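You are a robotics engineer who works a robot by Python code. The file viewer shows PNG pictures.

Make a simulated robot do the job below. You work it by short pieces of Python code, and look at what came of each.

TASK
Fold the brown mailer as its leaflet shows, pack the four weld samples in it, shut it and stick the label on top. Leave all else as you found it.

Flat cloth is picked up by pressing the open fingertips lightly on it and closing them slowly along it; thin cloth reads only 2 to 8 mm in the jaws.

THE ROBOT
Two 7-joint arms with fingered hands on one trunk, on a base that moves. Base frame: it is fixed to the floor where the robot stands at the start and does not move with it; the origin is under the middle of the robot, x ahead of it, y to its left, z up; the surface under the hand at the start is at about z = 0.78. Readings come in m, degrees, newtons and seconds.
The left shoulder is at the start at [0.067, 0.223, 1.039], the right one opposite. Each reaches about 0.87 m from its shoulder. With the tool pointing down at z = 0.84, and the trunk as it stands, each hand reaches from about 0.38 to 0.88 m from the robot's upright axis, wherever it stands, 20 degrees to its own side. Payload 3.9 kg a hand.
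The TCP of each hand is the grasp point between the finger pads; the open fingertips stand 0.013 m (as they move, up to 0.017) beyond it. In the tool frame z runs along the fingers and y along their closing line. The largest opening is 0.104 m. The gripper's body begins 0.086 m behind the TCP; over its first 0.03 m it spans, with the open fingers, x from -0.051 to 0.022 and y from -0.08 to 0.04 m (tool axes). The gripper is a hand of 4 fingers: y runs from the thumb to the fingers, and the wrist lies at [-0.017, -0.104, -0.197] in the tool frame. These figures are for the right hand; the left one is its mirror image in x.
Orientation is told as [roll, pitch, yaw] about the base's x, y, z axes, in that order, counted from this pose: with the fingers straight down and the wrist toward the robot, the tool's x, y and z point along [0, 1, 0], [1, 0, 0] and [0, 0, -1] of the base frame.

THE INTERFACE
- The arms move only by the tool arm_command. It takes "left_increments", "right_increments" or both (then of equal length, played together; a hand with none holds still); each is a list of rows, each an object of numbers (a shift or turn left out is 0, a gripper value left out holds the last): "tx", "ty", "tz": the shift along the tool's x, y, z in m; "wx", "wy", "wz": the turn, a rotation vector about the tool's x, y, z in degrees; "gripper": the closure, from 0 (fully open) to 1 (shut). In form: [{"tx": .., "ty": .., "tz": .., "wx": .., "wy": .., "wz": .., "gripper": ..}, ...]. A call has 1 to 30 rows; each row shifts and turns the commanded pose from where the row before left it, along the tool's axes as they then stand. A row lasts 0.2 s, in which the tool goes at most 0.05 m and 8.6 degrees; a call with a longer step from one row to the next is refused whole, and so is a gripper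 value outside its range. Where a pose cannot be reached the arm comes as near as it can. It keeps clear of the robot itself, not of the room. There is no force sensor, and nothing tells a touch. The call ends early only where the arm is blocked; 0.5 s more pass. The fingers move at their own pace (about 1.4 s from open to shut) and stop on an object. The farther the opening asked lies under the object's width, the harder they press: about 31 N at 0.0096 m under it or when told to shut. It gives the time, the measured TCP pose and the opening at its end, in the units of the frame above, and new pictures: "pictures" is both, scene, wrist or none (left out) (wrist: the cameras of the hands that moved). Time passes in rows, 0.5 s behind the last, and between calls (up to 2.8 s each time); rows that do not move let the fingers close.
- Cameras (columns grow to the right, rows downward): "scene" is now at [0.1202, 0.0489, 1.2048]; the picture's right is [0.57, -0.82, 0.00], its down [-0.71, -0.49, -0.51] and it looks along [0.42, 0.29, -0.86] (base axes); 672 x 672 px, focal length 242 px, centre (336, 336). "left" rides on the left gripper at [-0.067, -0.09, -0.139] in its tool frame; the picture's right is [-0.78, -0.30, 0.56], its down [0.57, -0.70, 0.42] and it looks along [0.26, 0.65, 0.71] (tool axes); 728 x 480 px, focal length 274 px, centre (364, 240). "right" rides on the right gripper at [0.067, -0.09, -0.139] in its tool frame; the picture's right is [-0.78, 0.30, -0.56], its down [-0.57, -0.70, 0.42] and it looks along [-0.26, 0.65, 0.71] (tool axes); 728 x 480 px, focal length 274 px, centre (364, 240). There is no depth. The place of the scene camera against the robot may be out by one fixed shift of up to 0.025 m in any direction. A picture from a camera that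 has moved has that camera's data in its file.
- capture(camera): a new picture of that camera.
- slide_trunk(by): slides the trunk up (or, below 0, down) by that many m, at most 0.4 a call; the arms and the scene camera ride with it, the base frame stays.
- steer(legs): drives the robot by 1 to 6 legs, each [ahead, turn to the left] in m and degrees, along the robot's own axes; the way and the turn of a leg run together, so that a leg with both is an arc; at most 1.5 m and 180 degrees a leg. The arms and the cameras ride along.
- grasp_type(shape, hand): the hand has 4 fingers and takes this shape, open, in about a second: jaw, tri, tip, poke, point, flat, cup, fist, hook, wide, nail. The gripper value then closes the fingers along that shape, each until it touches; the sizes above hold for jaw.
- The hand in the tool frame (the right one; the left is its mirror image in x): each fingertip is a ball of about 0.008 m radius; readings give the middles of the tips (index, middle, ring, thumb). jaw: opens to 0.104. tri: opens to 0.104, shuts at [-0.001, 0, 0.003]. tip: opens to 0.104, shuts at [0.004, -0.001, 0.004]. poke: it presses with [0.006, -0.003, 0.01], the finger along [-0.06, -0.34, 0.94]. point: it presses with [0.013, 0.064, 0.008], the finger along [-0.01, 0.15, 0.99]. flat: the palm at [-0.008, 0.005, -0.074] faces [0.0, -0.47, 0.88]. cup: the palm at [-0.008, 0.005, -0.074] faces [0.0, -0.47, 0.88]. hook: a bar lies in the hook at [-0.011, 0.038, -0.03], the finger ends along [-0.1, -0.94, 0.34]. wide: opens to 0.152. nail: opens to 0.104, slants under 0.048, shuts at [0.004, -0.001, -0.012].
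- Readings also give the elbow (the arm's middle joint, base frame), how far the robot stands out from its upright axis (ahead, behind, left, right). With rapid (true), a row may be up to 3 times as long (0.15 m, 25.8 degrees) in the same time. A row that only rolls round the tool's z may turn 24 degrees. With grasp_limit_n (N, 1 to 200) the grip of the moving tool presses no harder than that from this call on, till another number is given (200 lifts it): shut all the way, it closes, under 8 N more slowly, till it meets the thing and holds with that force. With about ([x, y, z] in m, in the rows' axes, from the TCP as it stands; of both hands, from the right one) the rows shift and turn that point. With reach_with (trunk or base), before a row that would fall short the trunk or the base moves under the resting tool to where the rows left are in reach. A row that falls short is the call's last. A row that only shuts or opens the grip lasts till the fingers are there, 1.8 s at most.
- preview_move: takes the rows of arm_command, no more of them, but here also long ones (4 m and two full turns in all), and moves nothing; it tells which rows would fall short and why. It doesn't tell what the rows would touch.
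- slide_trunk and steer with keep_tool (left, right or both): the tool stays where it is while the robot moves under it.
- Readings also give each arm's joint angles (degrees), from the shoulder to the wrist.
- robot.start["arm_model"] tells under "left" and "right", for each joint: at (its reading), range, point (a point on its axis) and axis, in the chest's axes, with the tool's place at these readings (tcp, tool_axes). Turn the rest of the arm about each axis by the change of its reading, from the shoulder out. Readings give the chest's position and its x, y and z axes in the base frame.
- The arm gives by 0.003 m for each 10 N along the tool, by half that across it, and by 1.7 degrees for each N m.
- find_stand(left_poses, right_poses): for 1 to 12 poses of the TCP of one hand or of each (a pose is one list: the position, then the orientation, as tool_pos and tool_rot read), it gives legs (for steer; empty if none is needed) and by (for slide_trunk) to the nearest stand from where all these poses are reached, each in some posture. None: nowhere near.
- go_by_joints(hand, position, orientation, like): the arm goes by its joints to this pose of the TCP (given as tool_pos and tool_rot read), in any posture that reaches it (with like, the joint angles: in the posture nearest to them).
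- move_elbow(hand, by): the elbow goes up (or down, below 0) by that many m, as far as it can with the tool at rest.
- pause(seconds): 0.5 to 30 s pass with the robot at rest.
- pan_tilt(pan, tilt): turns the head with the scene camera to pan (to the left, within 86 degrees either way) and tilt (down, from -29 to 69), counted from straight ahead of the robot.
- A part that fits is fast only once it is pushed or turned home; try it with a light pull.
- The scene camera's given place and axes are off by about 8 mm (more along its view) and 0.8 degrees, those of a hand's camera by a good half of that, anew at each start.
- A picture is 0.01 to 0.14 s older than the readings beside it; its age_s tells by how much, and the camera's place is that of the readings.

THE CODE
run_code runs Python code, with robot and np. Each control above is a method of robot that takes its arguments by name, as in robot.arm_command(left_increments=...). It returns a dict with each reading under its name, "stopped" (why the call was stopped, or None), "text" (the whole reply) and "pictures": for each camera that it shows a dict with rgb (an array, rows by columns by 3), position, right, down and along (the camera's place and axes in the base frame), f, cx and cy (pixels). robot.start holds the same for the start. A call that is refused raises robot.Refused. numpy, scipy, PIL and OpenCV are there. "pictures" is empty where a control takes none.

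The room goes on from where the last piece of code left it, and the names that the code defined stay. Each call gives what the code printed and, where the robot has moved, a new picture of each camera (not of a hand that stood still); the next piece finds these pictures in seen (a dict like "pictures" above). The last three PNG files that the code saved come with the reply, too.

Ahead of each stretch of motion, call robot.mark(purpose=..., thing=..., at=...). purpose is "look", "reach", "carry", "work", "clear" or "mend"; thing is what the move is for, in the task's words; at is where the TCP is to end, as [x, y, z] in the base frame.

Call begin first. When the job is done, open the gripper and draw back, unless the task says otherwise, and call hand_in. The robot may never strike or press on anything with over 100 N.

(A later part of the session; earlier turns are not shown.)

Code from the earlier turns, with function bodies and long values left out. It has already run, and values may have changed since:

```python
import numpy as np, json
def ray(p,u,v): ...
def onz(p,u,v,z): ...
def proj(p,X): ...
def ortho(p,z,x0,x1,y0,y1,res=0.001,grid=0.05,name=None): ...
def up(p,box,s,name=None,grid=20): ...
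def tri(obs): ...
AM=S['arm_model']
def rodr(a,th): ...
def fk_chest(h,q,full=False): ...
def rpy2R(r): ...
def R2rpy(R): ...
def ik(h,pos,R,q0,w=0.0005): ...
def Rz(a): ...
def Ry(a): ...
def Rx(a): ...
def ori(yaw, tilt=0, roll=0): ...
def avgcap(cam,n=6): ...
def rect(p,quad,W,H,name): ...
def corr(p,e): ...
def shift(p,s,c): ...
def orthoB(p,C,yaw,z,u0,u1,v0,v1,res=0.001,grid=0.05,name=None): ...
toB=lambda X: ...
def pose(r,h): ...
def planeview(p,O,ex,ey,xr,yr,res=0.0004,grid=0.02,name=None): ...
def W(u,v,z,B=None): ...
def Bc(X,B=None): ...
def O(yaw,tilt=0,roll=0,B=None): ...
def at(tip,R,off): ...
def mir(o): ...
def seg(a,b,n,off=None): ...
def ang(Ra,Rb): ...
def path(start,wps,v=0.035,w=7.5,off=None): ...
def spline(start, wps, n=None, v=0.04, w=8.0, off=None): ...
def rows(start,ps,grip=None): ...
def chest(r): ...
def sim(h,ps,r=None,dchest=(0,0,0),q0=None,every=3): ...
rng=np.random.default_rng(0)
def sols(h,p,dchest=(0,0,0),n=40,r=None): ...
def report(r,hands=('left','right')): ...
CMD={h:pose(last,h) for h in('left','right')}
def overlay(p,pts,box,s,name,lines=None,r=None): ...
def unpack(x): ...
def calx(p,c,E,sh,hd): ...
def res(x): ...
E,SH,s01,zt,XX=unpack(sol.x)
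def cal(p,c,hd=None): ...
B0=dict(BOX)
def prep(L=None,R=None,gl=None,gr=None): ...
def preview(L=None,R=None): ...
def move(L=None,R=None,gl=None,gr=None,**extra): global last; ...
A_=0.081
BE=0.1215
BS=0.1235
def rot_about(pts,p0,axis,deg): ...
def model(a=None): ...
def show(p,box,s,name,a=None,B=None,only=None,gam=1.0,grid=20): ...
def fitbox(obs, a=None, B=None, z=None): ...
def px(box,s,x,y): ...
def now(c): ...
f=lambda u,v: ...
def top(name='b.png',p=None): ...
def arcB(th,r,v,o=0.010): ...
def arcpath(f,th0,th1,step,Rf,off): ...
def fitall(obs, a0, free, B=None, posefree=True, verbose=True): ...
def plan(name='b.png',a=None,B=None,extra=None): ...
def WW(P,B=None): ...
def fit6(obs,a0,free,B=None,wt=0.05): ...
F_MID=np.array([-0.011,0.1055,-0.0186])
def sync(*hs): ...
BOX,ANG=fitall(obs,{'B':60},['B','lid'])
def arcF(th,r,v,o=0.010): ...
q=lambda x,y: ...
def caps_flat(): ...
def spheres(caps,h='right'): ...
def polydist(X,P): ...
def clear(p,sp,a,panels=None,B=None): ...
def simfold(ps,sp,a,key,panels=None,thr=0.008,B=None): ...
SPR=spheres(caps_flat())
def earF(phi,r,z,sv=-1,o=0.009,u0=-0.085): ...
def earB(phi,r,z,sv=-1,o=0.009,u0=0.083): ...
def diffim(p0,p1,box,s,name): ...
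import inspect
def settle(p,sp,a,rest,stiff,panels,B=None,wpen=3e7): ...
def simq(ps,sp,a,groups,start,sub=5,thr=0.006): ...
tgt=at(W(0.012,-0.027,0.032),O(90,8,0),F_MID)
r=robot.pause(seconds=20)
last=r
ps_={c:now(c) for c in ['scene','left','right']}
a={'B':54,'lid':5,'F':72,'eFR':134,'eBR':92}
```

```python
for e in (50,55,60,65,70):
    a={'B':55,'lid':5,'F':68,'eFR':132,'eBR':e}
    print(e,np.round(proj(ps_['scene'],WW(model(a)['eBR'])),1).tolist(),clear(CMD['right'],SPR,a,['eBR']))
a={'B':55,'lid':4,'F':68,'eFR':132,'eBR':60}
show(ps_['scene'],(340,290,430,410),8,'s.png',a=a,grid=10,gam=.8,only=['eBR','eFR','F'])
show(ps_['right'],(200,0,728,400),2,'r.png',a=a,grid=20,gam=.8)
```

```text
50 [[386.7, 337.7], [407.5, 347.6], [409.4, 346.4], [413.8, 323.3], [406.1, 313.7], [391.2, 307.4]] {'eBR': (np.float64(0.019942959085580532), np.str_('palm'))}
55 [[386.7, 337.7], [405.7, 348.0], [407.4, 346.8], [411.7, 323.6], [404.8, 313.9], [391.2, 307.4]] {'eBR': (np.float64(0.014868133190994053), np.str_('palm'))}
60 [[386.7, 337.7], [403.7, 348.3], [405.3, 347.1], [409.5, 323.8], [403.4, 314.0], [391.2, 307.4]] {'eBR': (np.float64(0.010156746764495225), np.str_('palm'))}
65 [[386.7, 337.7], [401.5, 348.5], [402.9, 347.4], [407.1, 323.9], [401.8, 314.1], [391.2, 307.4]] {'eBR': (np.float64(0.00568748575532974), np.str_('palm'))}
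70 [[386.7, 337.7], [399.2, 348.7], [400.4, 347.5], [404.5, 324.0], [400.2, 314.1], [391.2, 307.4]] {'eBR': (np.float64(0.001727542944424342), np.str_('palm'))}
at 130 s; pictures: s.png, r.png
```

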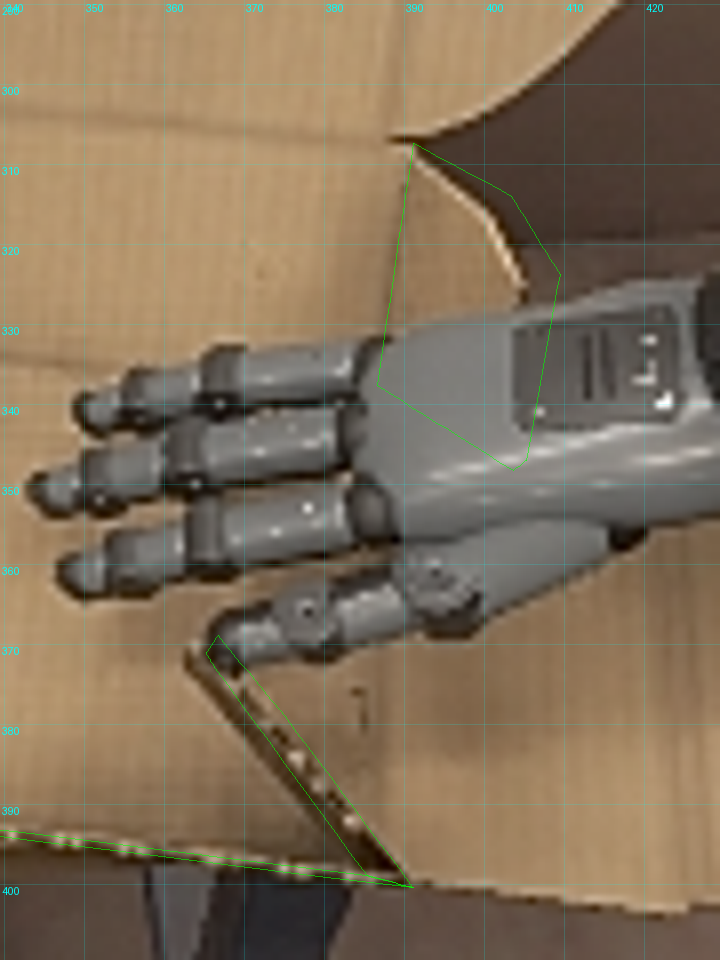

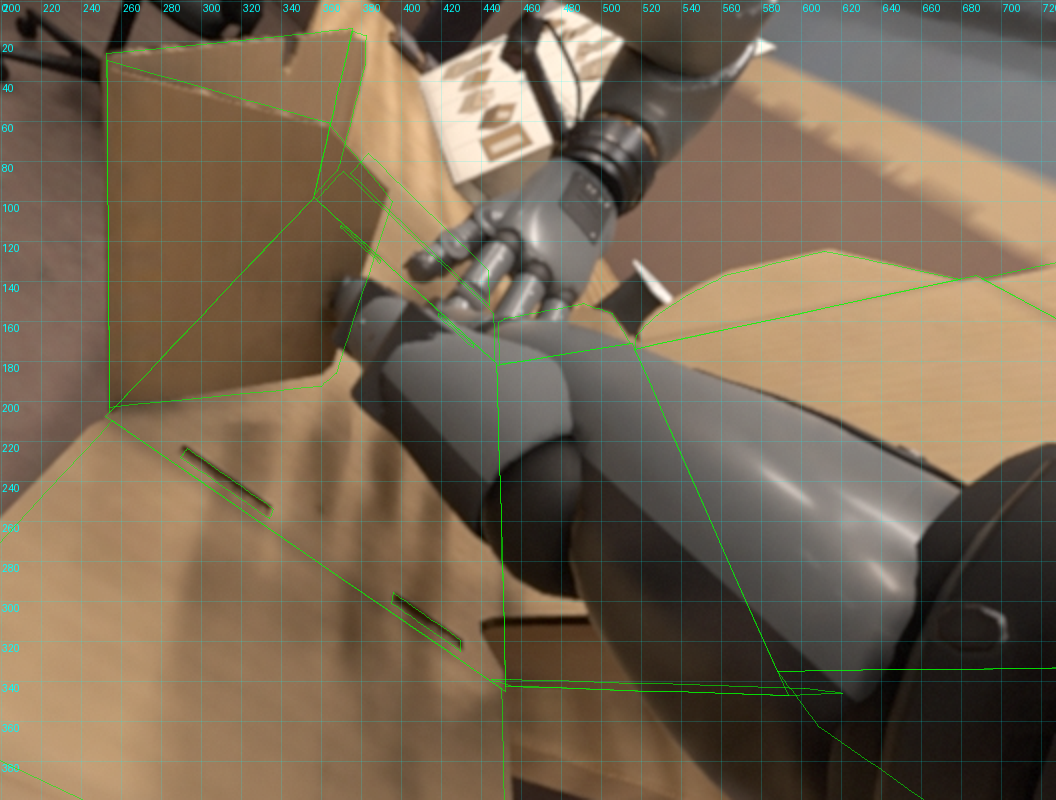

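```python
def earP(wall,sv,Bd,phi,r,hh,o=0.009):
    su=1 if wall=='B' else -1; b=np.radians(Bd); t=np.radians(phi)
    h=np.array([su*np.cos(b),0,np.sin(b)]); n=np.array([-su*np.sin(b),0,np.cos(b)]); ov=np.array([0,sv,0.])
    return W(*(np.array([su*A_,sv*BE,0])+h*hh+(np.cos(t)*ov+np.sin(t)*n)*r+(np.sin(t)*ov-np.cos(t)*n)*o))
ANG={'B':55,'lid':4,'F':68,'eFR':132,'eBR':69}
R1=O(72,8,-15); R2=O(58,4,-15)
pre=at(earP('B',-1,55,50,0.055,0.04,0.022),R1,F_MID)
wps=[at(W(0.008,-0.05,0.075),O(88,12,0),F_MID),at(W(0.012,-0.13,0.105),O(82,12,-5),F_MID),at(W(0.04,-0.195,0.085),O(76,10,-12),F_MID),pre]
ps1=spline(CMD['right'],wps,v=0.03,off=F_MID)
for p in ps1:
    out={}
    for aa in ({'B':55,'lid':4,'F':70,'eFR':85,'eBR':55},):
        c=clear(p,SPR,aa); out={k:(int(d*1000),str(w)) for k,(d,w) in c.items() if d<0.012}
    print(np.round(Bc(p[0]+p[1]@F_MID)*1000),out)
ps2=[at(earP('B',-1,55,ph,0.052,0.04),seg((pre[0],R1),(pre[0],R2),9)[i][1],F_MID) for i,ph in enumerate(np.linspace(55,138,9))]
for p,ph in zip(ps2,np.linspace(55,138,9)):
    c=clear(p,SPR,{'B':55,'lid':4,'F':72,'eFR':85,'eBR':ph}); print(round(ph),{k:(int(d*1000),str(w)) for k,(d,w) in c.items() if d<0.012})
q=sim('right',ps1+ps2)
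```

```text
[  9. -37.  57.] {'eFR': (-9, 'th')}
[  8. -54.  78.] {'eFR': (1, 'th')}
[  9. -78.  92.] {'eFR': (9, 'th')}
[  10. -103.  101.] {}
[  12. -130.  105.] {}
[  18. -157.  102.] {}
[  27. -181.   95.] {}
[  44. -195.   82.] {}
[  64. -188.   64.] {}
[  81. -174.   49.] {'eBR': (6, 'idx')}
55 {'eBR': (-6, 'idx')}
65 {'eBR': (-8, 'idx')}
76 {'eBR': (-6, 'idx')}
86 {'eBR': (-2, 'idx')}
96 {'eBR': (0, 'mid')}
107 {'eFR': (5, 'th'), 'eBR': (0, 'mid')}
117 {'eFR': (1, 'th'), 'eBR': (0, 'mid')}
128 {'eFR': (-1, 'th'), 'eBR': (0, 'mid')}
138 {'eFR': (-4, 'th'), 'eBR': (0, 'mid')}
right 0 [ -10.   35.   -0.  113. -102.   77.  116.] 0.0 0.0 elbow [-0.28 -0.45  0.12] wrist [ 0.01 -0.27  0.2 ]
right 3 [-20.  37.  14. 120. -96.  79. 113.] 0.0 0.0 elbow [-0.32 -0.47  0.14] wrist [-0.02 -0.34  0.23]
right 6 [-28.  35.  24. 118. -93.  77. 103.] 0.0 0.0 elbow [-0.37 -0.48  0.15] wrist [-0.04 -0.41  0.23]
right 9 [ -24.   33.   19.  114. -105.   68.  104.] 0.0 0.0 elbow [-0.35 -0.46  0.13] wrist [-0.02 -0.38  0.19]
right 12 [ -27.   30.   17.  125. -114.   66.  117.] 0.0 0.0 elbow [-0.37 -0.45  0.13] wrist [-0.05 -0.34  0.21]
right 15 [ -27.   28.   13.  131. -125.   67.  129.] 0.0 0.0 elbow [-0.37 -0.44  0.13] wrist [-0.07 -0.3   0.22]
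right 18 [ -24.   25.    7.  134. -137.   69.  138.] 0.0 0.0 elbow [-0.36 -0.42  0.11] wrist [-0.08 -0.26  0.22]
at 130 s; pictures: none, as the robot has not moved
```

```python
R1=O(88,10,-15)
pre=at(earP('B',-1,55,50,0.052,0.04,0.024),R1,F_MID)
wps=[at(W(0.009,-0.045,0.075),O(89,12,0),F_MID),at(W(0.014,-0.125,0.105),O(89,12,-5),F_MID),at(W(0.04,-0.19,0.085),O(88,10,-12),F_MID),pre]
ps1=spline(CMD['right'],wps,v=0.03,off=F_MID)
robot.mark(purpose='reach',thing='right back ear of the mailer',at=list(map(float,pre[0])))
r=move(R=ps1)
ps_={c:now(c) for c in ['scene','left','right']}
a={'B':55,'lid':4,'F':74,'eFR':80,'eBR':55}
show(ps_['scene'],(330,280,450,420),7,'s.png',a=a,grid=10,gam=.8,only=['eBR','eFR','F','B'])
show(ps_['left'],(160,0,420,200),4,'l.png',a=a,grid=20,gam=.7,only=['eBR','eFR','F','B'])
```

```text
t 133.0 stopped None
  >> right joints allow a turn about the tool's z of: [90.0, -250.0]
left err mm [ 3.1 -4.6 13. ] deg 5.3 w 0.0 q [ 27.  27. -28.  95.  77. -90. -64.]
   tips(box mm) [[14, 23, 11], [42, 11, 6], [69, 21, 9], [-11, 64, 31]] tool [[-16.4, 94.8, -24.2], [11.3, 106.8, -19.3], [38.7, 96.8, -23.6], [-42.8, 55.7, -46.8]]
right err mm [ 1.7  2.5 -1.5] deg 0.5 w 0.0 q [-13.  37.  15.  99. -94.  77.  87.]
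   tips(box mm) [[58, -181, 42], [84, -170, 46], [110, -181, 57], [27, -223, 50]] tool [[15.6, 95.0, -24.0], [-10.1, 106.2, -18.7], [-38.5, 97.5, -24.8], [41.9, 56.4, -46.8]]
at 133 s; pictures: scene, right, s.png, l.png
```

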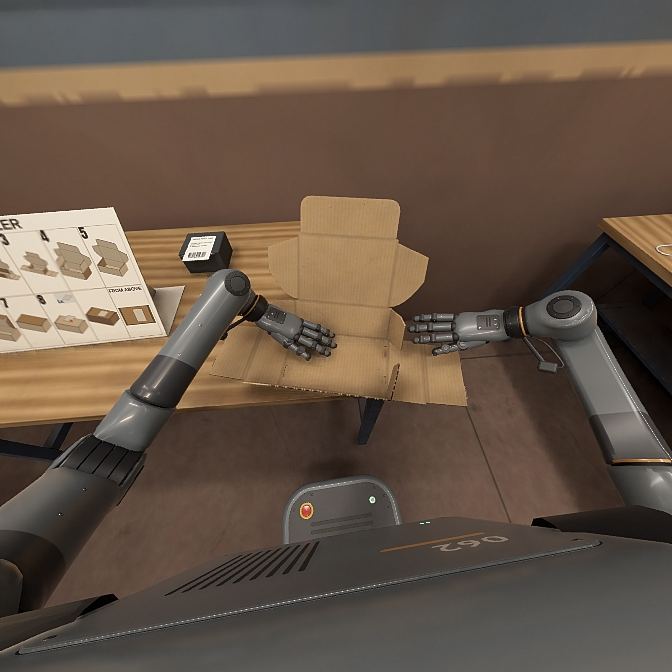

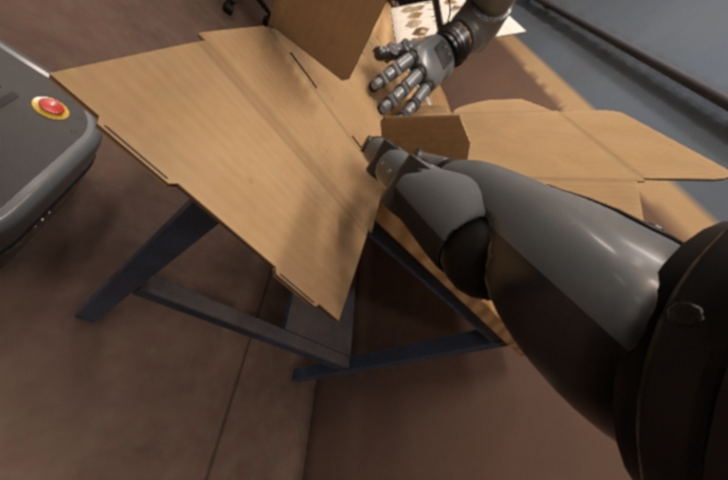

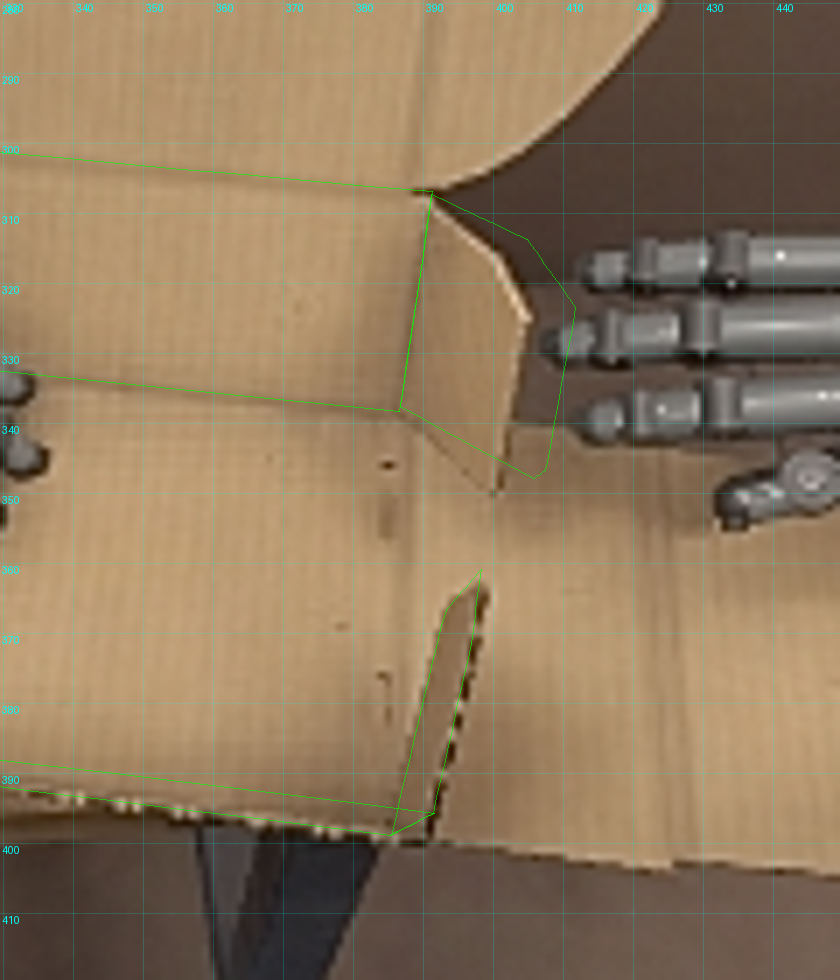

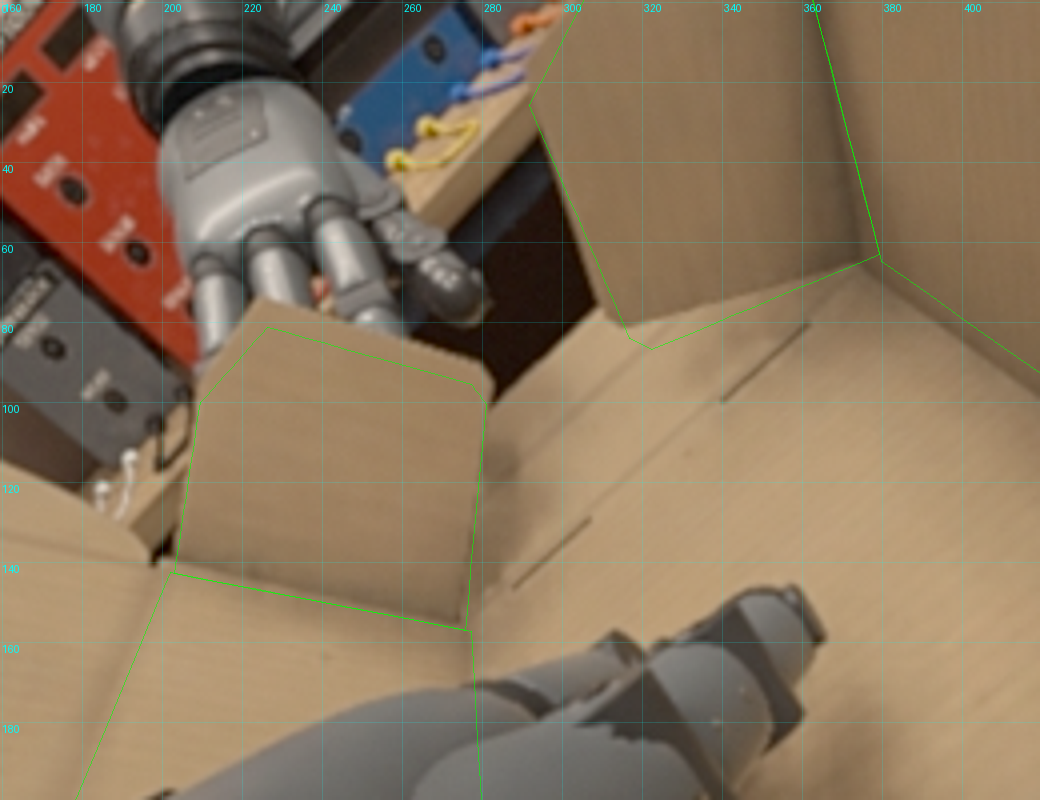

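```python
ANG={'B':55,'lid':4,'F':68,'eFR':79,'eBR':69}
def arcS(S,r,u,sv=-1,o=0.010):
    t=np.radians(S); return W(u,sv*(BS+r*np.cos(t)+o*np.sin(t)),r*np.sin(t)-o*np.cos(t))
def tabclear(p,sp):
    X=Bc(p[0]+sp[0]@p[1].T,B0); du=(-0.159+0.0675*X[:,1])-X[:,0]; dv=(-0.248-0.0687*X[:,0])-X[:,1]; dz=np.maximum(X[:,2]+0.002,-0.045-X[:,2])
    D=np.c_[du,dv,dz]; d=np.linalg.norm(np.maximum(D,0),axis=1)+np.minimum(D.max(1),0)-sp[1]; i=d.argmin(); return int(d[i]*1000),str(sp[2][i])
wps=[at(W(0.06,-0.25,0.042),O(88,20,-10),F_MID),at(W(0.035,-0.318,0.018),O(86,32,-4),F_MID),at(W(0.02,-0.316,-0.018),O(85,40,0),F_MID),at(W(0.005,-0.25,-0.024),O(85,44,0),F_MID),at(arcS(-7,0.066,0.0),O(85,44,0),F_MID)]
ps1=spline(CMD['right'],wps,v=0.036,off=F_MID)
Ss=np.linspace(0,100,11)
ps2=[at(arcS(S,0.066,0.0),O(85+5*S/100,44-29*S/100,0),F_MID) for S in Ss]
for p in ps1:
    c=clear(p,SPR,ANG); print(np.round(Bc(p[0]+p[1]@F_MID)*1000),{k:(int(d*1000),str(w)) for k,(d,w) in c.items() if d<0.014},tabclear(p,SPR))
for p,S in zip(ps2,Ss):
    c=clear(p,SPR,dict(ANG,SR=S,eFR=max(79,S),eBR=max(69,S))); print(S,{k:(int(d*1000),str(w)) for k,(d,w) in c.items() if d<0.008},tabclear(p,SPR))
q=sim('right',ps1+ps2)
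preview(R=ps1+ps2)
```

```text
[  74. -207.   46.] {} (73, 'mid')
[  63. -241.   43.] {} (99, 'mid')
[  53. -274.   38.] {} (126, 'mid')
[  43. -307.   29.] {} (152, 'mid')
[  31. -318.    8.] {} (158, 'mid')
[  21. -316.  -17.] {} (154, 'mid')
[  11. -290.  -23.] {'IR': (13, 'mid')} (126, 'mid')
[   6. -257.  -24.] {} (93, 'mid')
[   2. -223.  -23.] {'IR': (13, 'mid')} (58, 'mid')
[   0. -188.  -18.] {'SR': (8, 'mid'), 'IR': (13, 'ring')} (23, 'mid')
0.0 {'SR': (1, 'mid'), 'IR': (5, 'ring')} (25, 'mid')
10.0 {'SR': (0, 'mid')} (26, 'mid')
20.0 {'SR': (1, 'mid')} (28, 'mid')
30.0 {'SR': (1, 'mid')} (31, 'mid')
40.0 {'SR': (1, 'mid')} (36, 'mid')
50.0 {'SR': (1, 'mid')} (41, 'mid')
60.0 {'SR': (0, 'mid')} (47, 'mid')
70.0 {'SR': (1, 'mid')} (52, 'mid')
80.0 {'SR': (1, 'mid')} (57, 'mid')
90.0 {'SR': (0, 'mid')} (59, 'mid')
100.0 {'SR': (1, 'mid')} (60, 'mid')
right 0 [-15.  37.  19.  94. -89.  82.  81.] 0.0 0.0 elbow [-0.3  -0.47  0.13] wrist [ 0.04 -0.45  0.16]
right 3 [-14.  37.  23.  70. -76.  96.  65.] 0.0 0.0 elbow [-0.3  -0.47  0.14] wrist [ 0.03 -0.58  0.09]
right 6 [-11.  29.  20.  54. -73. 101.  56.] 0.0 0.0 elbow [-0.29 -0.43  0.11] wrist [-0.01 -0.56 -0.03]
right 9 [-16.  19.  16.  70. -76.  92.  62.] 0.0 0.0 elbow [-0.33 -0.39  0.09] wrist [-0.02 -0.46 -0.04]
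right 12 [-19.  22.  17.  82. -78.  91.  71.] 0.0 0.0 elbow [-0.34 -0.41  0.1 ] wrist [-0.01 -0.46  0.02]
right 15 [-21.  26.  17.  95. -83.  88.  82.] 0.0 0.0 elbow [-0.35 -0.43  0.11] wrist [-0.01 -0.44  0.1 ]
right 18 [-20.  30.  16. 105. -89.  87.  94.] 0.0 0.0 elbow [-0.34 -0.44  0.12] wrist [ 0.   -0.4   0.16]
right 20 [-18.  32.  14. 109. -94.  86. 101.] 0.0 0.0 elbow [-0.32 -0.45  0.12] wrist [ 0.01 -0.37  0.18]
rows 21 every row is in reach
right fingertips at the last pose, as now bent (base frame): [[0.27, -0.046, 0.85], [0.297, -0.034, 0.848], [0.325, -0.044, 0.85], [0.245, -0.09, 0.862]]
at 133 s; pictures: scene
```

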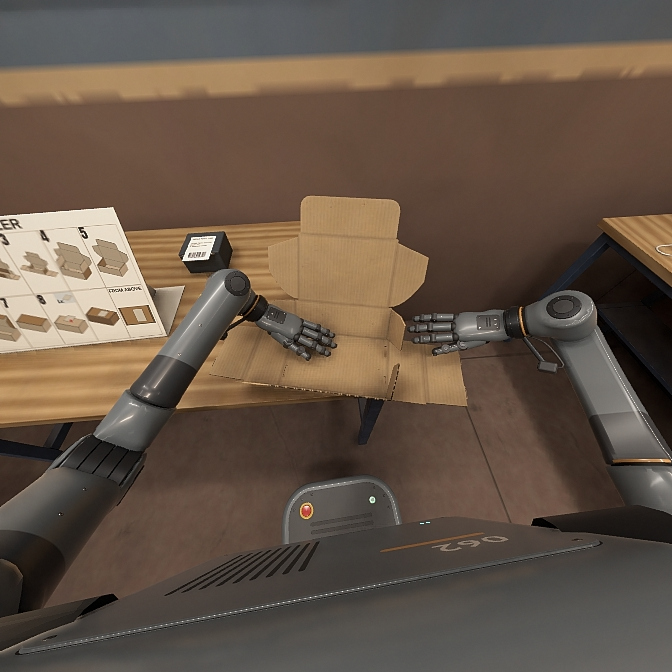

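```python
p=now('scene')
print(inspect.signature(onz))
for uv in [(603,219),(671,288),(671,213)]:
    print(uv,[np.round(Bc(onz(p,uv,z)),2) for z in (0.70,0.78,0.9)])
print(np.round(Bc(onz(p,(465,406),zt)),3),np.round(Bc(onz(p,(457,347),zt)),3))
```

```text
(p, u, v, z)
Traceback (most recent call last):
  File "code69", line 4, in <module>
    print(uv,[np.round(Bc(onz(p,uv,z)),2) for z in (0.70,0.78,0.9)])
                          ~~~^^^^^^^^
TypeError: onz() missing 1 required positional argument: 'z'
at 133 s; pictures: none, as the robot has not moved
```

```python
for uv in [(603,219),(671,288),(671,213)]:
    print(uv,[np.round(Bc(onz(p,*uv,z)),2) for z in (0.70,0.78,0.9)])
print(np.round(Bc(onz(p,465,406,zt)),3),np.round(Bc(onz(p,457,347,zt)),3))
```

```text
(603, 219) [array([ 0.89, -1.06, -0.08]), array([ 0.73, -0.92, -0.  ]), array([ 0.5 , -0.72,  0.12])]
(671, 288) [array([ 0.46, -1.08, -0.08]), array([ 0.36, -0.94, -0.  ]), array([ 0.22, -0.74,  0.12])]
(671, 213) [array([ 0.97, -1.37, -0.08]), array([ 0.8, -1.2, -0. ]), array([ 0.55, -0.93,  0.12])]
[-0.075 -0.292  0.   ] [ 0.077 -0.296  0.   ]
at 133 s; pictures: none, as the robot has not moved
```

```python
robot.mark(purpose='work',thing='right side wall of the mailer',at=list(map(float,ps2[-1][0])))
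r=move(R=ps1+ps2)
ps_={c:now(c) for c in ['scene','left','right']}
a=dict(ANG,SR=100,eFR=104,eBR=108)
show(ps_['scene'],(250,180,480,420),4,'s.png',a=a,grid=20)
show(ps_['left'],(140,0,460,220),3.2,'l.png',a=a,grid=20,gam=.7,only=['eBR','eFR','F','B','SR','IR'])
```

```text
t 137.7 stopped None
  >> right joints allow a turn about the tool's z of: [80.0, -300.0]
left err mm [ 3.1 -4.7 13.2] deg 5.2 w 0.0 q [ 27.  27. -28.  95.  77. -90. -64.]
   tips(box mm) [[14, 23, 11], [42, 11, 7], [69, 21, 9], [-11, 64, 31]] tool [[-16.4, 94.8, -24.2], [11.3, 106.8, -19.3], [38.7, 96.8, -23.6], [-42.8, 55.7, -46.8]]
right err mm [0.9 0.8 0.4] deg 0.3 w 0.0 q [-19.  34.  13. 110. -92.  84. 101.]
   tips(box mm) [[-26, -133, 70], [1, -121, 69], [29, -131, 70], [-51, -176, 81]] tool [[15.6, 95.0, -24.0], [-10.7, 106.5, -20.2], [-38.7, 96.7, -23.3], [41.1, 56.1, -46.5]]
at 138 s; pictures: scene, right, s.png, l.png
```

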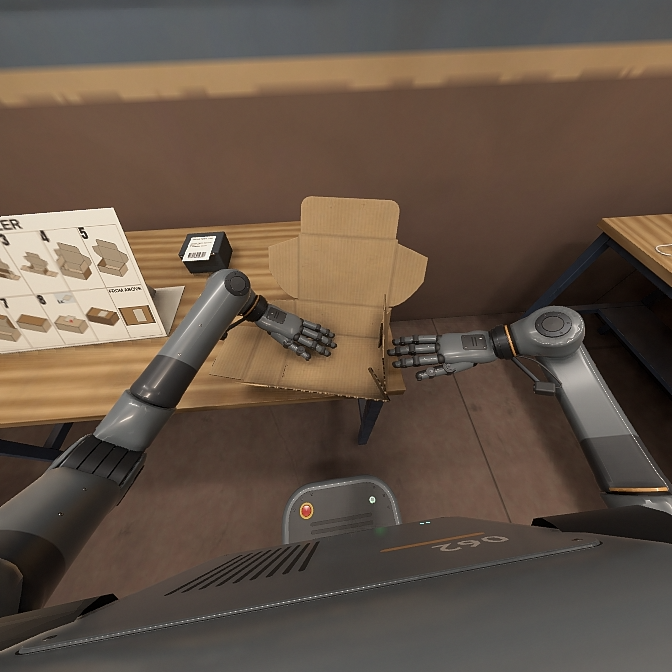

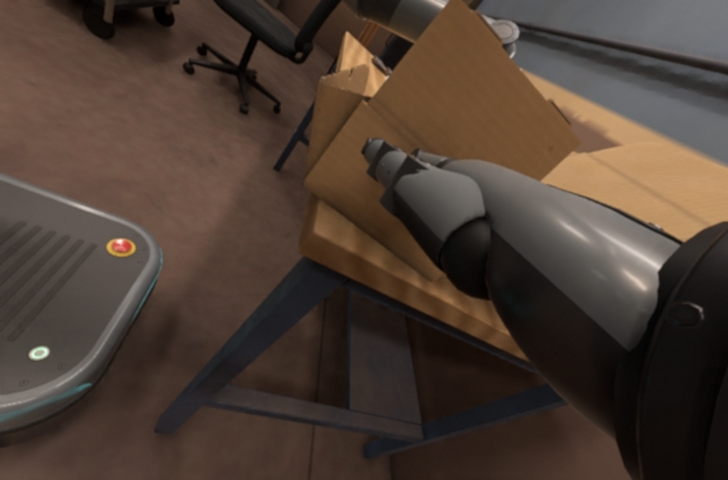

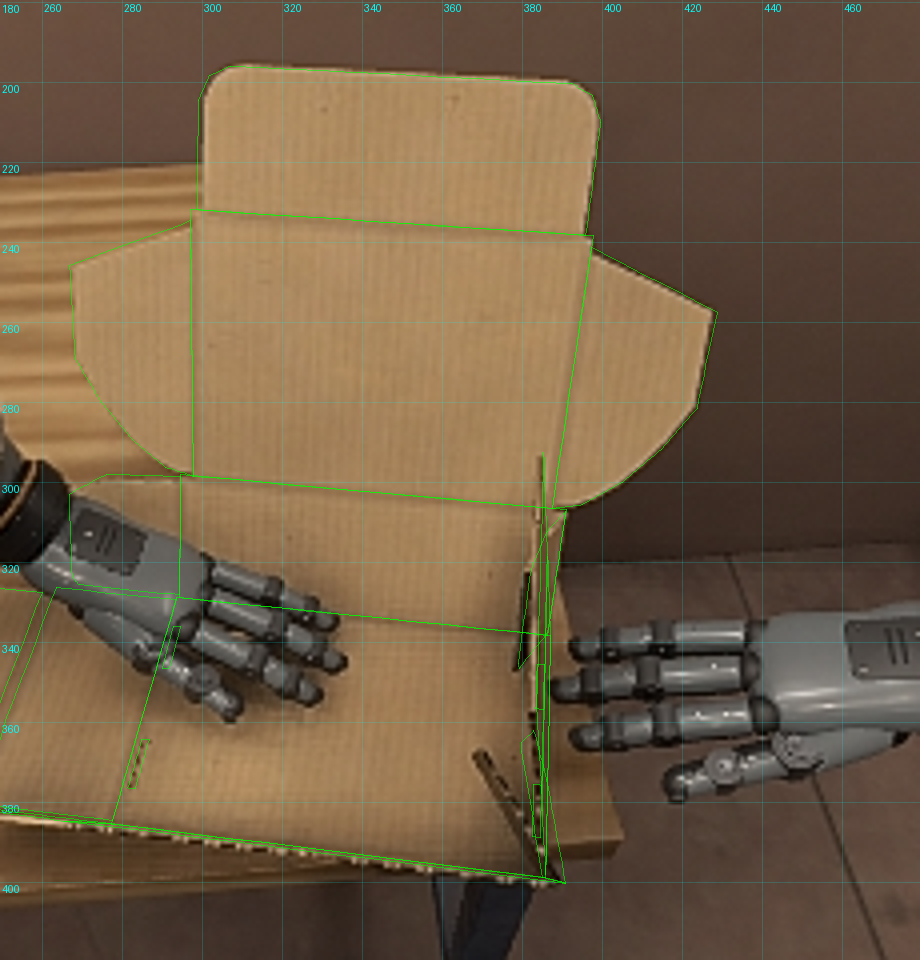

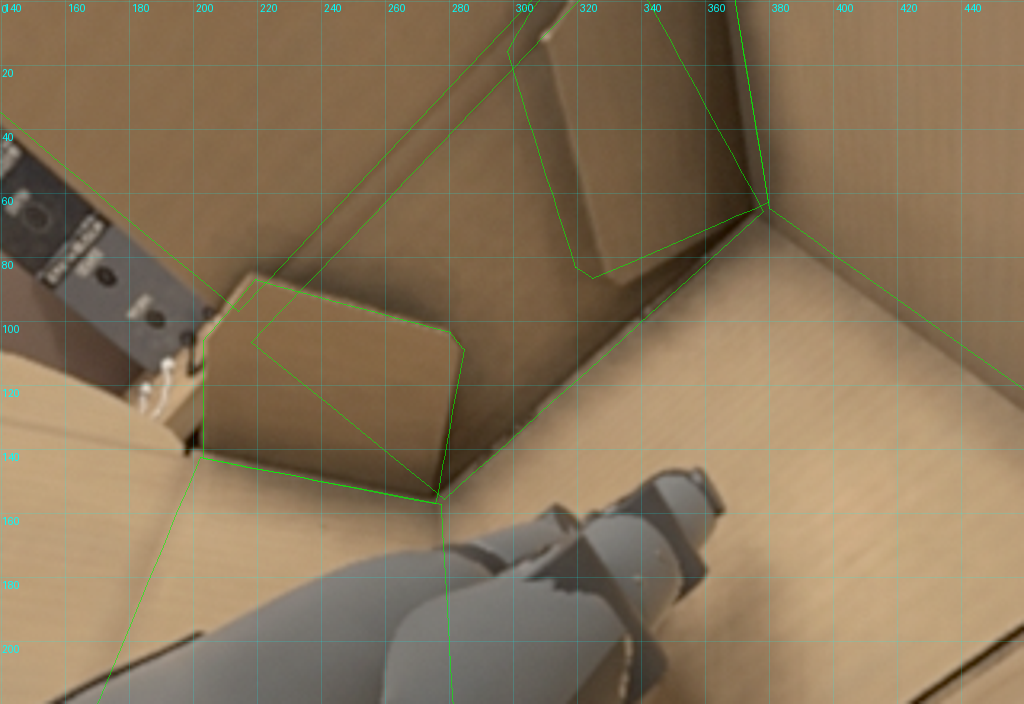

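```python
print({h:AM[h]['range'] for h in AM})
cp,cR=chest(last); print('chest in B0',np.round(Bc(cp,B0),3))
def mkB(u,v,yaw): return {'C':W(u,v,0,B0),'yaw':B0['yaw']+yaw}
def best(h,p,dchest=(0,0,0),n=25,Bx=None):
    cp,cR=chest(last); cp=cp+cR@np.array(dchest); rg=np.array(AM[h]['range'],float); out=[]
    for i in range(n):
        q0=rg[:,0]+(rg[:,1]-rg[:,0])*rng.uniform(.15,.85,7); q0[0]=rng.uniform(-30,60); q0[1]=rng.uniform(10,70); q0[2]=rng.uniform(-50,50)
        q,e,er=ik(h,cR.T@(p[0]-cp),cR.T@p[1],q0)
        if e<0.001 and er<0.5:
            pts=fk_chest(h,q,True)[2]@cR.T+cp
            out.append((round(np.minimum(q-rg[:,0],rg[:,1]-q).min()),np.round(q).astype(int).tolist(),np.round(Bc(pts[3],B0),2).tolist(),np.round(Bc(pts[5],B0),2).tolist()))
    out.sort(key=lambda t:-t[0]); 
    return [next((o for o in out if (o[1][5]>0)==s),None) for s in (True,False)]
for Bn,dc in [(BOX,(0,0,0)),(BOX,(-0.15,0,0)),(mkB(0.02,-0.1,0),(0,0,0)),(mkB(0.02,-0.1,0),(0,0,0.1)),(mkB(0.05,-0.1,10),(0,0,0))]:
    p=(W(-0.1016,-0.01,0.051,Bn),O(0,22,0,Bn)); print(np.round(Bc(Bn['C'],B0),2),dc)
    for o in best('right',p,dc): print('   ',o)
```

```text
{'left': [[-66.0, 170.0], [-23.0, 147.0], [-147.0, 147.0], [2.0, 144.0], [-164.0, 164.0], [-115.0, 115.0], [-172.0, 172.0]], 'right': [[-66.0, 170.0], [-23.0, 147.0], [-147.0, 147.0], [2.0, 144.0], [-164.0, 164.0], [-115.0, 115.0], [-172.0, 172.0]]}
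chest in B0 [-0.513 -0.053  0.358]
[-0.08 -0.09  0.  ] (0, 0, 0)
    (5, [100, 13, -107, 126, -131, 110, -26], [-0.14, -0.21, 0.41], [-0.35, -0.04, 0.19])
    (21, [-41, 0, -63, 123, -82, -65, 63], [-0.62, -0.23, 0.13], [-0.35, -0.04, 0.19])
[-0.08 -0.09  0.  ] (-0.15, 0, 0)
    (18, [0, 4, -38, 126, 139, 83, -136], [-0.57, -0.28, 0.07], [-0.35, -0.04, 0.19])
    (29, [4, 6, -53, 111, -48, -85, 66], [-0.56, -0.28, 0.07], [-0.35, -0.04, 0.19])
[ 0.02 -0.1   0.  ] (0, 0, 0)
    (3, [-14, 18, -30, 141, 159, 69, -148], [-0.5, -0.35, 0.08], [-0.25, -0.13, 0.19])
    (17, [-30, -4, -46, 127, -49, -53, 31], [-0.57, -0.23, 0.1], [-0.25, -0.13, 0.19])
[ 0.02 -0.1   0.  ] (0, 0, 0.1)
    (13, [-17, 21, -34, 128, 151, 54, -137], [-0.51, -0.36, 0.19], [-0.25, -0.13, 0.19])
    (31, [-23, 11, -44, 113, -53, -46, 57], [-0.55, -0.3, 0.19], [-0.25, -0.13, 0.19])
[ 0.05 -0.1   0.  ] (0, 0, 0)
    (0, [112, 41, -128, 133, -164, 71, -42], [-0.17, -0.33, 0.5], [-0.21, -0.17, 0.19])
    (15, [-22, 0, -37, 129, -27, -54, 15], [-0.53, -0.25, 0.08], [-0.21, -0.17, 0.19])
at 138 s; pictures: none, as the robot has not moved
```

```python
BT=mkB(0.02,-0.10,0)
def carry(p,B1_,B2_,s):
    # pose p rides with the box from B1_ to B2_ (fraction s), pivoting about the pressing finger
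    dy=(B2_['yaw']-B1_['yaw']); return dy
def ride(p,Ba,Bb,n,piv):
    dy=Bb['yaw']-Ba['yaw']; pa=W(*piv,Ba); pb=W(*piv,Bb); out=[]
    for i in range(1,n+1):
        s=i/n; s=s*s*(3-2*s)*0.5+0.5*s; Q=Rz(dy*s); out.append((pa+(pb-pa)*s+Q@(p[0]-pa),Q@p[1]))
    return out
psR=[at(arcS(S,0.066,0.0),O(90,15+(100-S)*0.15,0),F_MID) for S in (92,82,71,60,49)]
psR+=spline(psR[-1],[at(W(-0.03,-0.235,0.045),O(80,22,0),F_MID),at(W(-0.085,-0.275,0.10),O(62,20,0),F_MID)],off=F_MID)
psL=[CMD['left']]*7+ride(CMD['left'],BOX,BT,9,(0.042,0.011,0))
for i,p in enumerate(psR):
    c=clear(p,SPR,dict(ANG,SR=min(62,[92,82,71,60,49][min(i,4)]))); print(i,np.round(Bc(p[0]+p[1]@F_MID)*1000),{k:(int(d*1000),str(w)) for k,(d,w) in c.items() if d<0.02})
sim('left',psL); sim('right',psR)
preview(L=psL,R=psR)
```

```text
0 [   0. -131.   66.] {'eFR': (-1, 'idx'), 'eBR': (5, 'ring'), 'SR': (-8, 'idx'), 'IR': (-4, 'ring')}
1 [  -0. -143.   64.] {'eFR': (9, 'idx'), 'eBR': (4, 'ring'), 'SR': (-8, 'ring'), 'IR': (1, 'mid')}
2 [   0. -154.   59.] {'eBR': (9, 'ring'), 'SR': (-8, 'mid'), 'IR': (9, 'ring')}
3 [  -0. -165.   52.] {'eBR': (18, 'ring'), 'SR': (0, 'mid'), 'IR': (16, 'ring')}
4 [  -0. -174.   43.] {'SR': (1, 'mid'), 'IR': (14, 'mid')}
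5 [ -12. -206.   44.] {}
6 [ -29. -234.   45.] {}
7 [ -48. -254.   55.] {}
8 [ -67. -267.   76.] {}
9 [ -85. -275.  100.] {}
left 0 [ 28.  27. -30.  95.  73. -90. -62.] 0.0 0.0 elbow [-0.29  0.29  0.14] wrist [0.05 0.22 0.16]
left 3 [ 28.  27. -30.  95.  73. -90. -62.] 0.0 0.0 elbow [-0.29  0.29  0.14] wrist [0.05 0.22 0.16]
left 6 [ 28.  27. -30.  95.  73. -90. -62.] 0.0 0.0 elbow [-0.29  0.29  0.14] wrist [0.05 0.22 0.16]
left 9 [ 29.  26. -30.  92.  72. -88. -60.] 0.0 0.0 elbow [-0.28  0.29  0.14] wrist [0.06 0.23 0.16]
left 12 [ 31.  25. -29.  88.  70. -85. -57.] 0.0 0.0 elbow [-0.27  0.29  0.15] wrist [0.08 0.24 0.16]
left 15 [ 32.  24. -28.  85.  69. -82. -55.] 0.0 0.0 elbow [-0.27  0.28  0.15] wrist [0.08 0.25 0.16]
right 0 [-19.  34.  14. 108. -91.  85.  99.] 0.0 0.0 elbow [-0.32 -0.46  0.13] wrist [ 0.01 -0.38  0.18]
right 3 [-21.  32.  16. 101. -86.  87.  90.] 0.0 0.0 elbow [-0.33 -0.45  0.13] wrist [ 0.01 -0.42  0.14]
right 6 [-34.  27.  25. 104. -82.  86.  84.] 0.0 0.0 elbow [-0.41 -0.45  0.14] wrist [-0.07 -0.49  0.13]
right 9 [-57.  13.  38. 124. -79.  82.  90.] 0.0 0.0 elbow [-0.52 -0.39  0.19] wrist [-0.2  -0.51  0.2 ]
rows 16 every row is in reach
left fingertips at the last pose, as now bent (base frame): [[0.394, 0.131, 0.77], [0.424, 0.129, 0.764], [0.449, 0.145, 0.767], [0.361, 0.162, 0.795]]
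right fingertips at the last pose, as now bent (base frame): [[0.184, -0.186, 0.882], [0.214, -0.188, 0.882], [0.234, -0.21, 0.881], [0.142, -0.214, 0.889]]
at 138 s; pictures: scene
```

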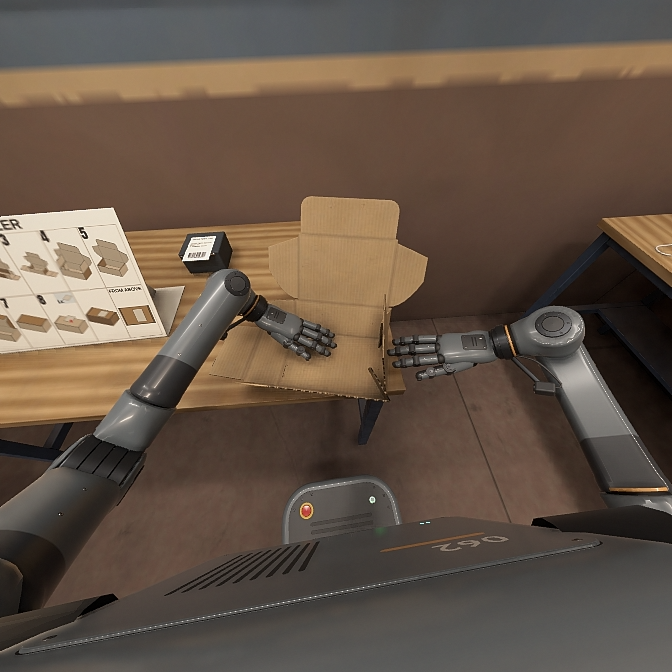

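```python
psR=[at(arcS(S,0.066,0.0),O(90,15+(100-S)*0.1,0),F_MID) for S in (92,83,73,62,50)]
psR+=spline(psR[-1],[at(W(-0.005,-0.235,0.05),O(88,20,0),F_MID),at(W(-0.02,-0.275,0.13),O(84,20,0),F_MID)],off=F_MID,v=0.03)
robot.mark(purpose='carry',thing='mailer, further onto the table',at=list(map(float,psL[-1][0])))
r=move(L=psL,R=psR)
ps_={c:now(c) for c in ['scene','left','right']}
a=dict(ANG,SR=62,eFR=90,eBR=80)
show(ps_['scene'],(220,150,460,400),4,'s.png',a=a,B=BT,grid=20)
show(ps_['left'],(0,0,728,480),1.5,'l.png',a=a,B=BT,grid=40,gam=.7)
```

```text
t 142.1 stopped None
  >> left joints allow a turn about the tool's z of: [130.0, -130.0]
  >> right joints allow a turn about the tool's z of: [80.0, -270.0]
left err mm [ 0.6 -6.6 14.2] deg 5.5 w 0.0 q [ 32.  24. -26.  86.  73. -82. -58.]
   tips(box mm) [[96, 41, 12], [125, 36, 7], [150, 52, 10], [61, 75, 32]] tool [[-16.4, 94.8, -24.2], [11.3, 106.8, -19.3], [38.7, 96.8, -23.6], [-42.8, 55.7, -46.8]]
right err mm [ 2.   0.6 -3. ] deg 0.4 w 0.0 q [-30.  37.  34. 104. -76.  96.  92.]
   tips(box mm) [[-46, -284, 129], [-19, -274, 129], [8, -287, 129], [-76, -325, 136]] tool [[15.6, 95.0, -24.0], [-10.7, 106.5, -20.2], [-38.7, 96.7, -23.3], [41.1, 56.1, -46.5]]
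at 142 s; pictures: scene, right, left, s.png, l.png
```

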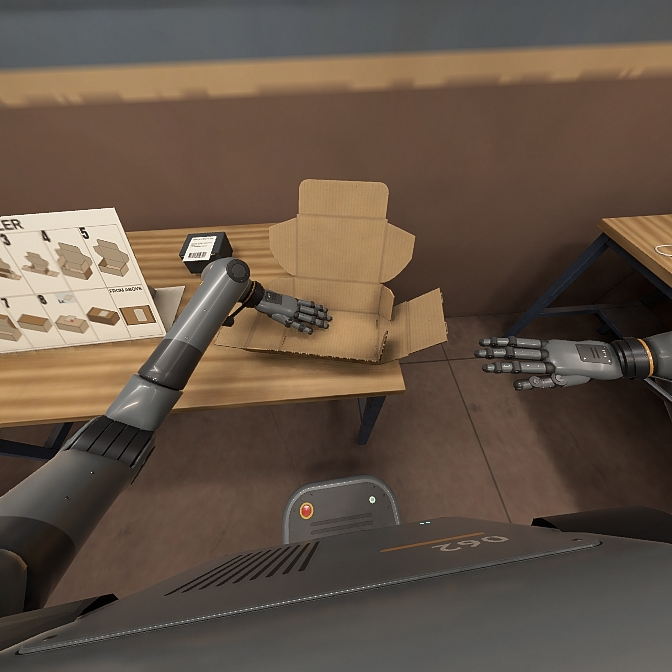

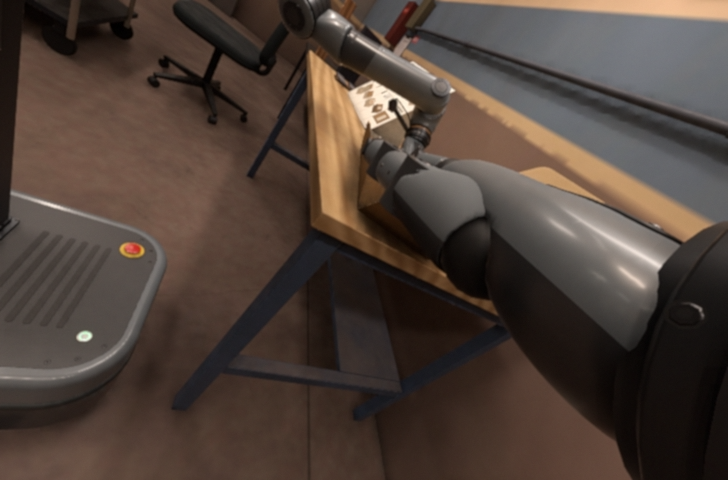

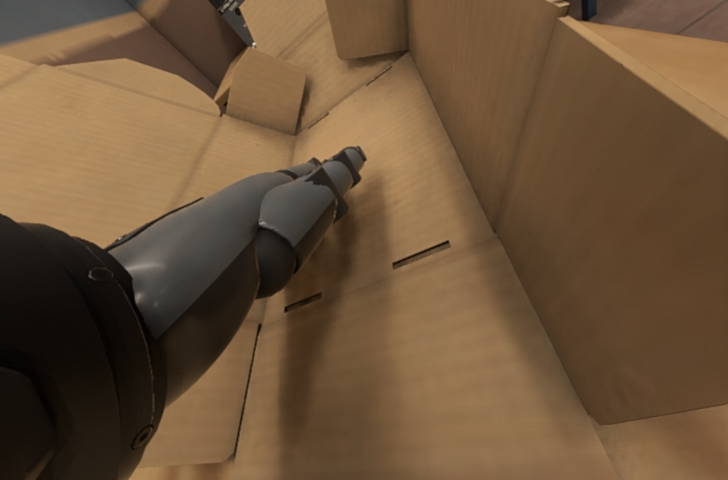

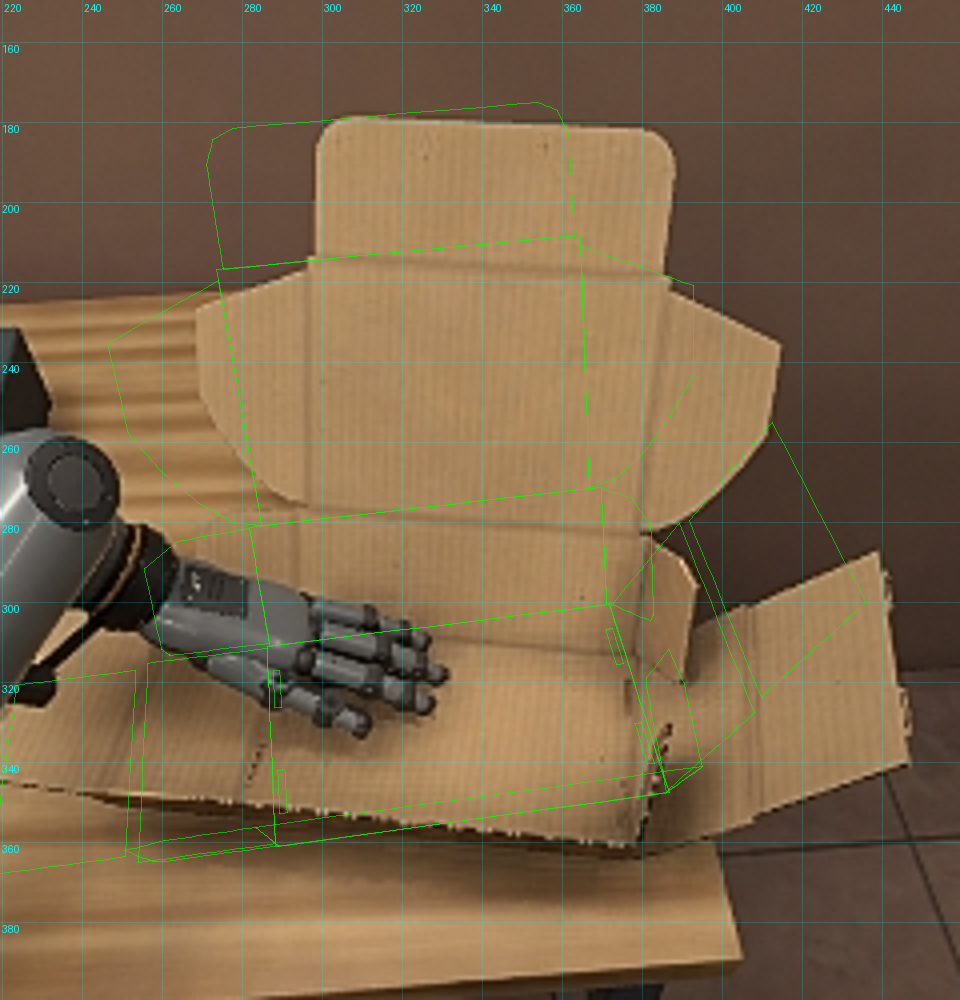

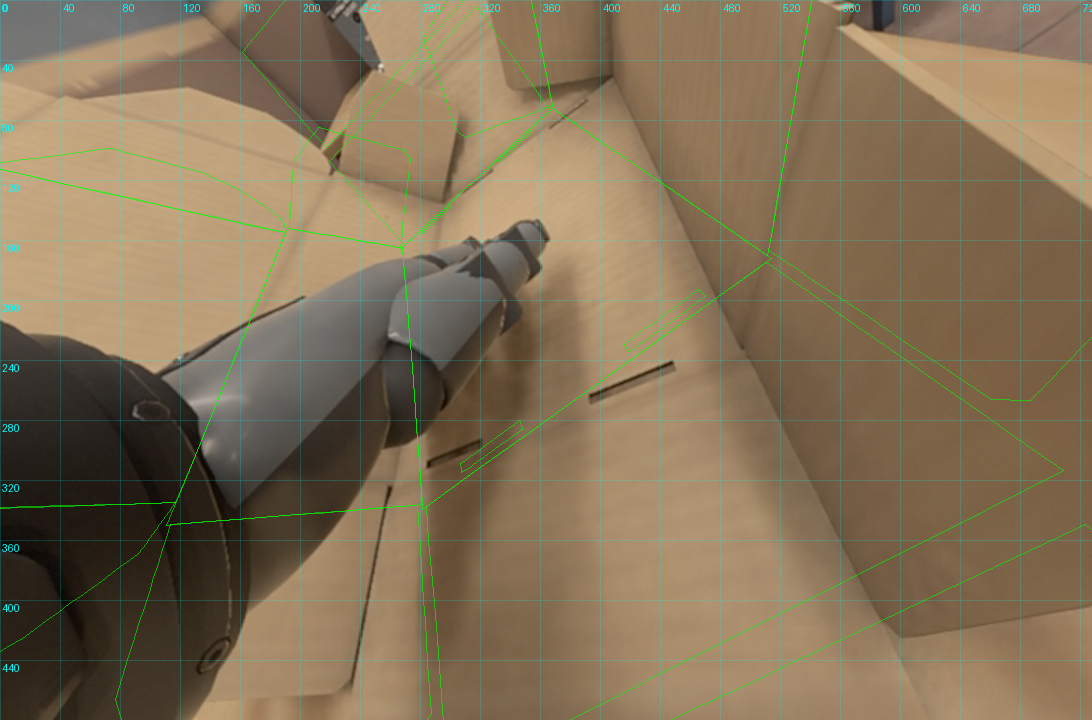

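```python
S_,L_=ps_['scene'],ps_['left']
obs=[(S_,(296.8,214.0),'lid',2),(S_,(387,219.0),'lid',1),(S_,(268.3,226.8),'dL',5),(S_,(414.8,235.8),'dR',5),(S_,(380.3,282.3),'B',1),
(S_,(439,287.5),'IR',2),(S_,(447.3,340.3),'IR',1),(S_,(393.5,295.7),'eBR',3),(S_,(386,330),'eFR',3),(S_,(377.5,360.5),'F',1),
(L_,(421,254),'sLF',None),(L_,(303,302),'sLB',None),(L_,(497,235),'base',3),(L_,(409,52),'base',0),(L_,(296,134),'base',1)]
BOX,ANG=fitall(obs,dict(ANG,SR=45,IR=0,eFR=85,eBR=70),['B','lid','F','SR','IR','eFR','eBR'],B=mkB(0.01,-0.1,-16))
show(S_,(220,150,460,400),4,'s.png',a=ANG,grid=20)
show(L_,(0,0,728,480),1.5,'l.png',a=ANG,grid=40,gam=.7)
```

```text
box in B0 [ 0.0089 -0.0928  0.    ] -15.84 {'B': np.float64(55.6), 'lid': np.float64(-2.8), 'F': np.float64(65.7), 'SR': np.float64(54.4), 'IR': np.float64(-22.7), 'eFR': np.float64(83.6), 'eBR': np.float64(71.0)} res [ 0.5 -1.   0.1 -1.1  1.3 -0.5  0.3 -0.7  2.3  0.3  0.   0.3 -0.  -0.3
 -0.   0.1  0.2 -1.   3.3  0.8 -2.4  1.5 -1.5  1.2  2.8 -1.3  0.5 -3.3
 -1.5  1.8]
at 142 s; pictures: s.png, l.png
```

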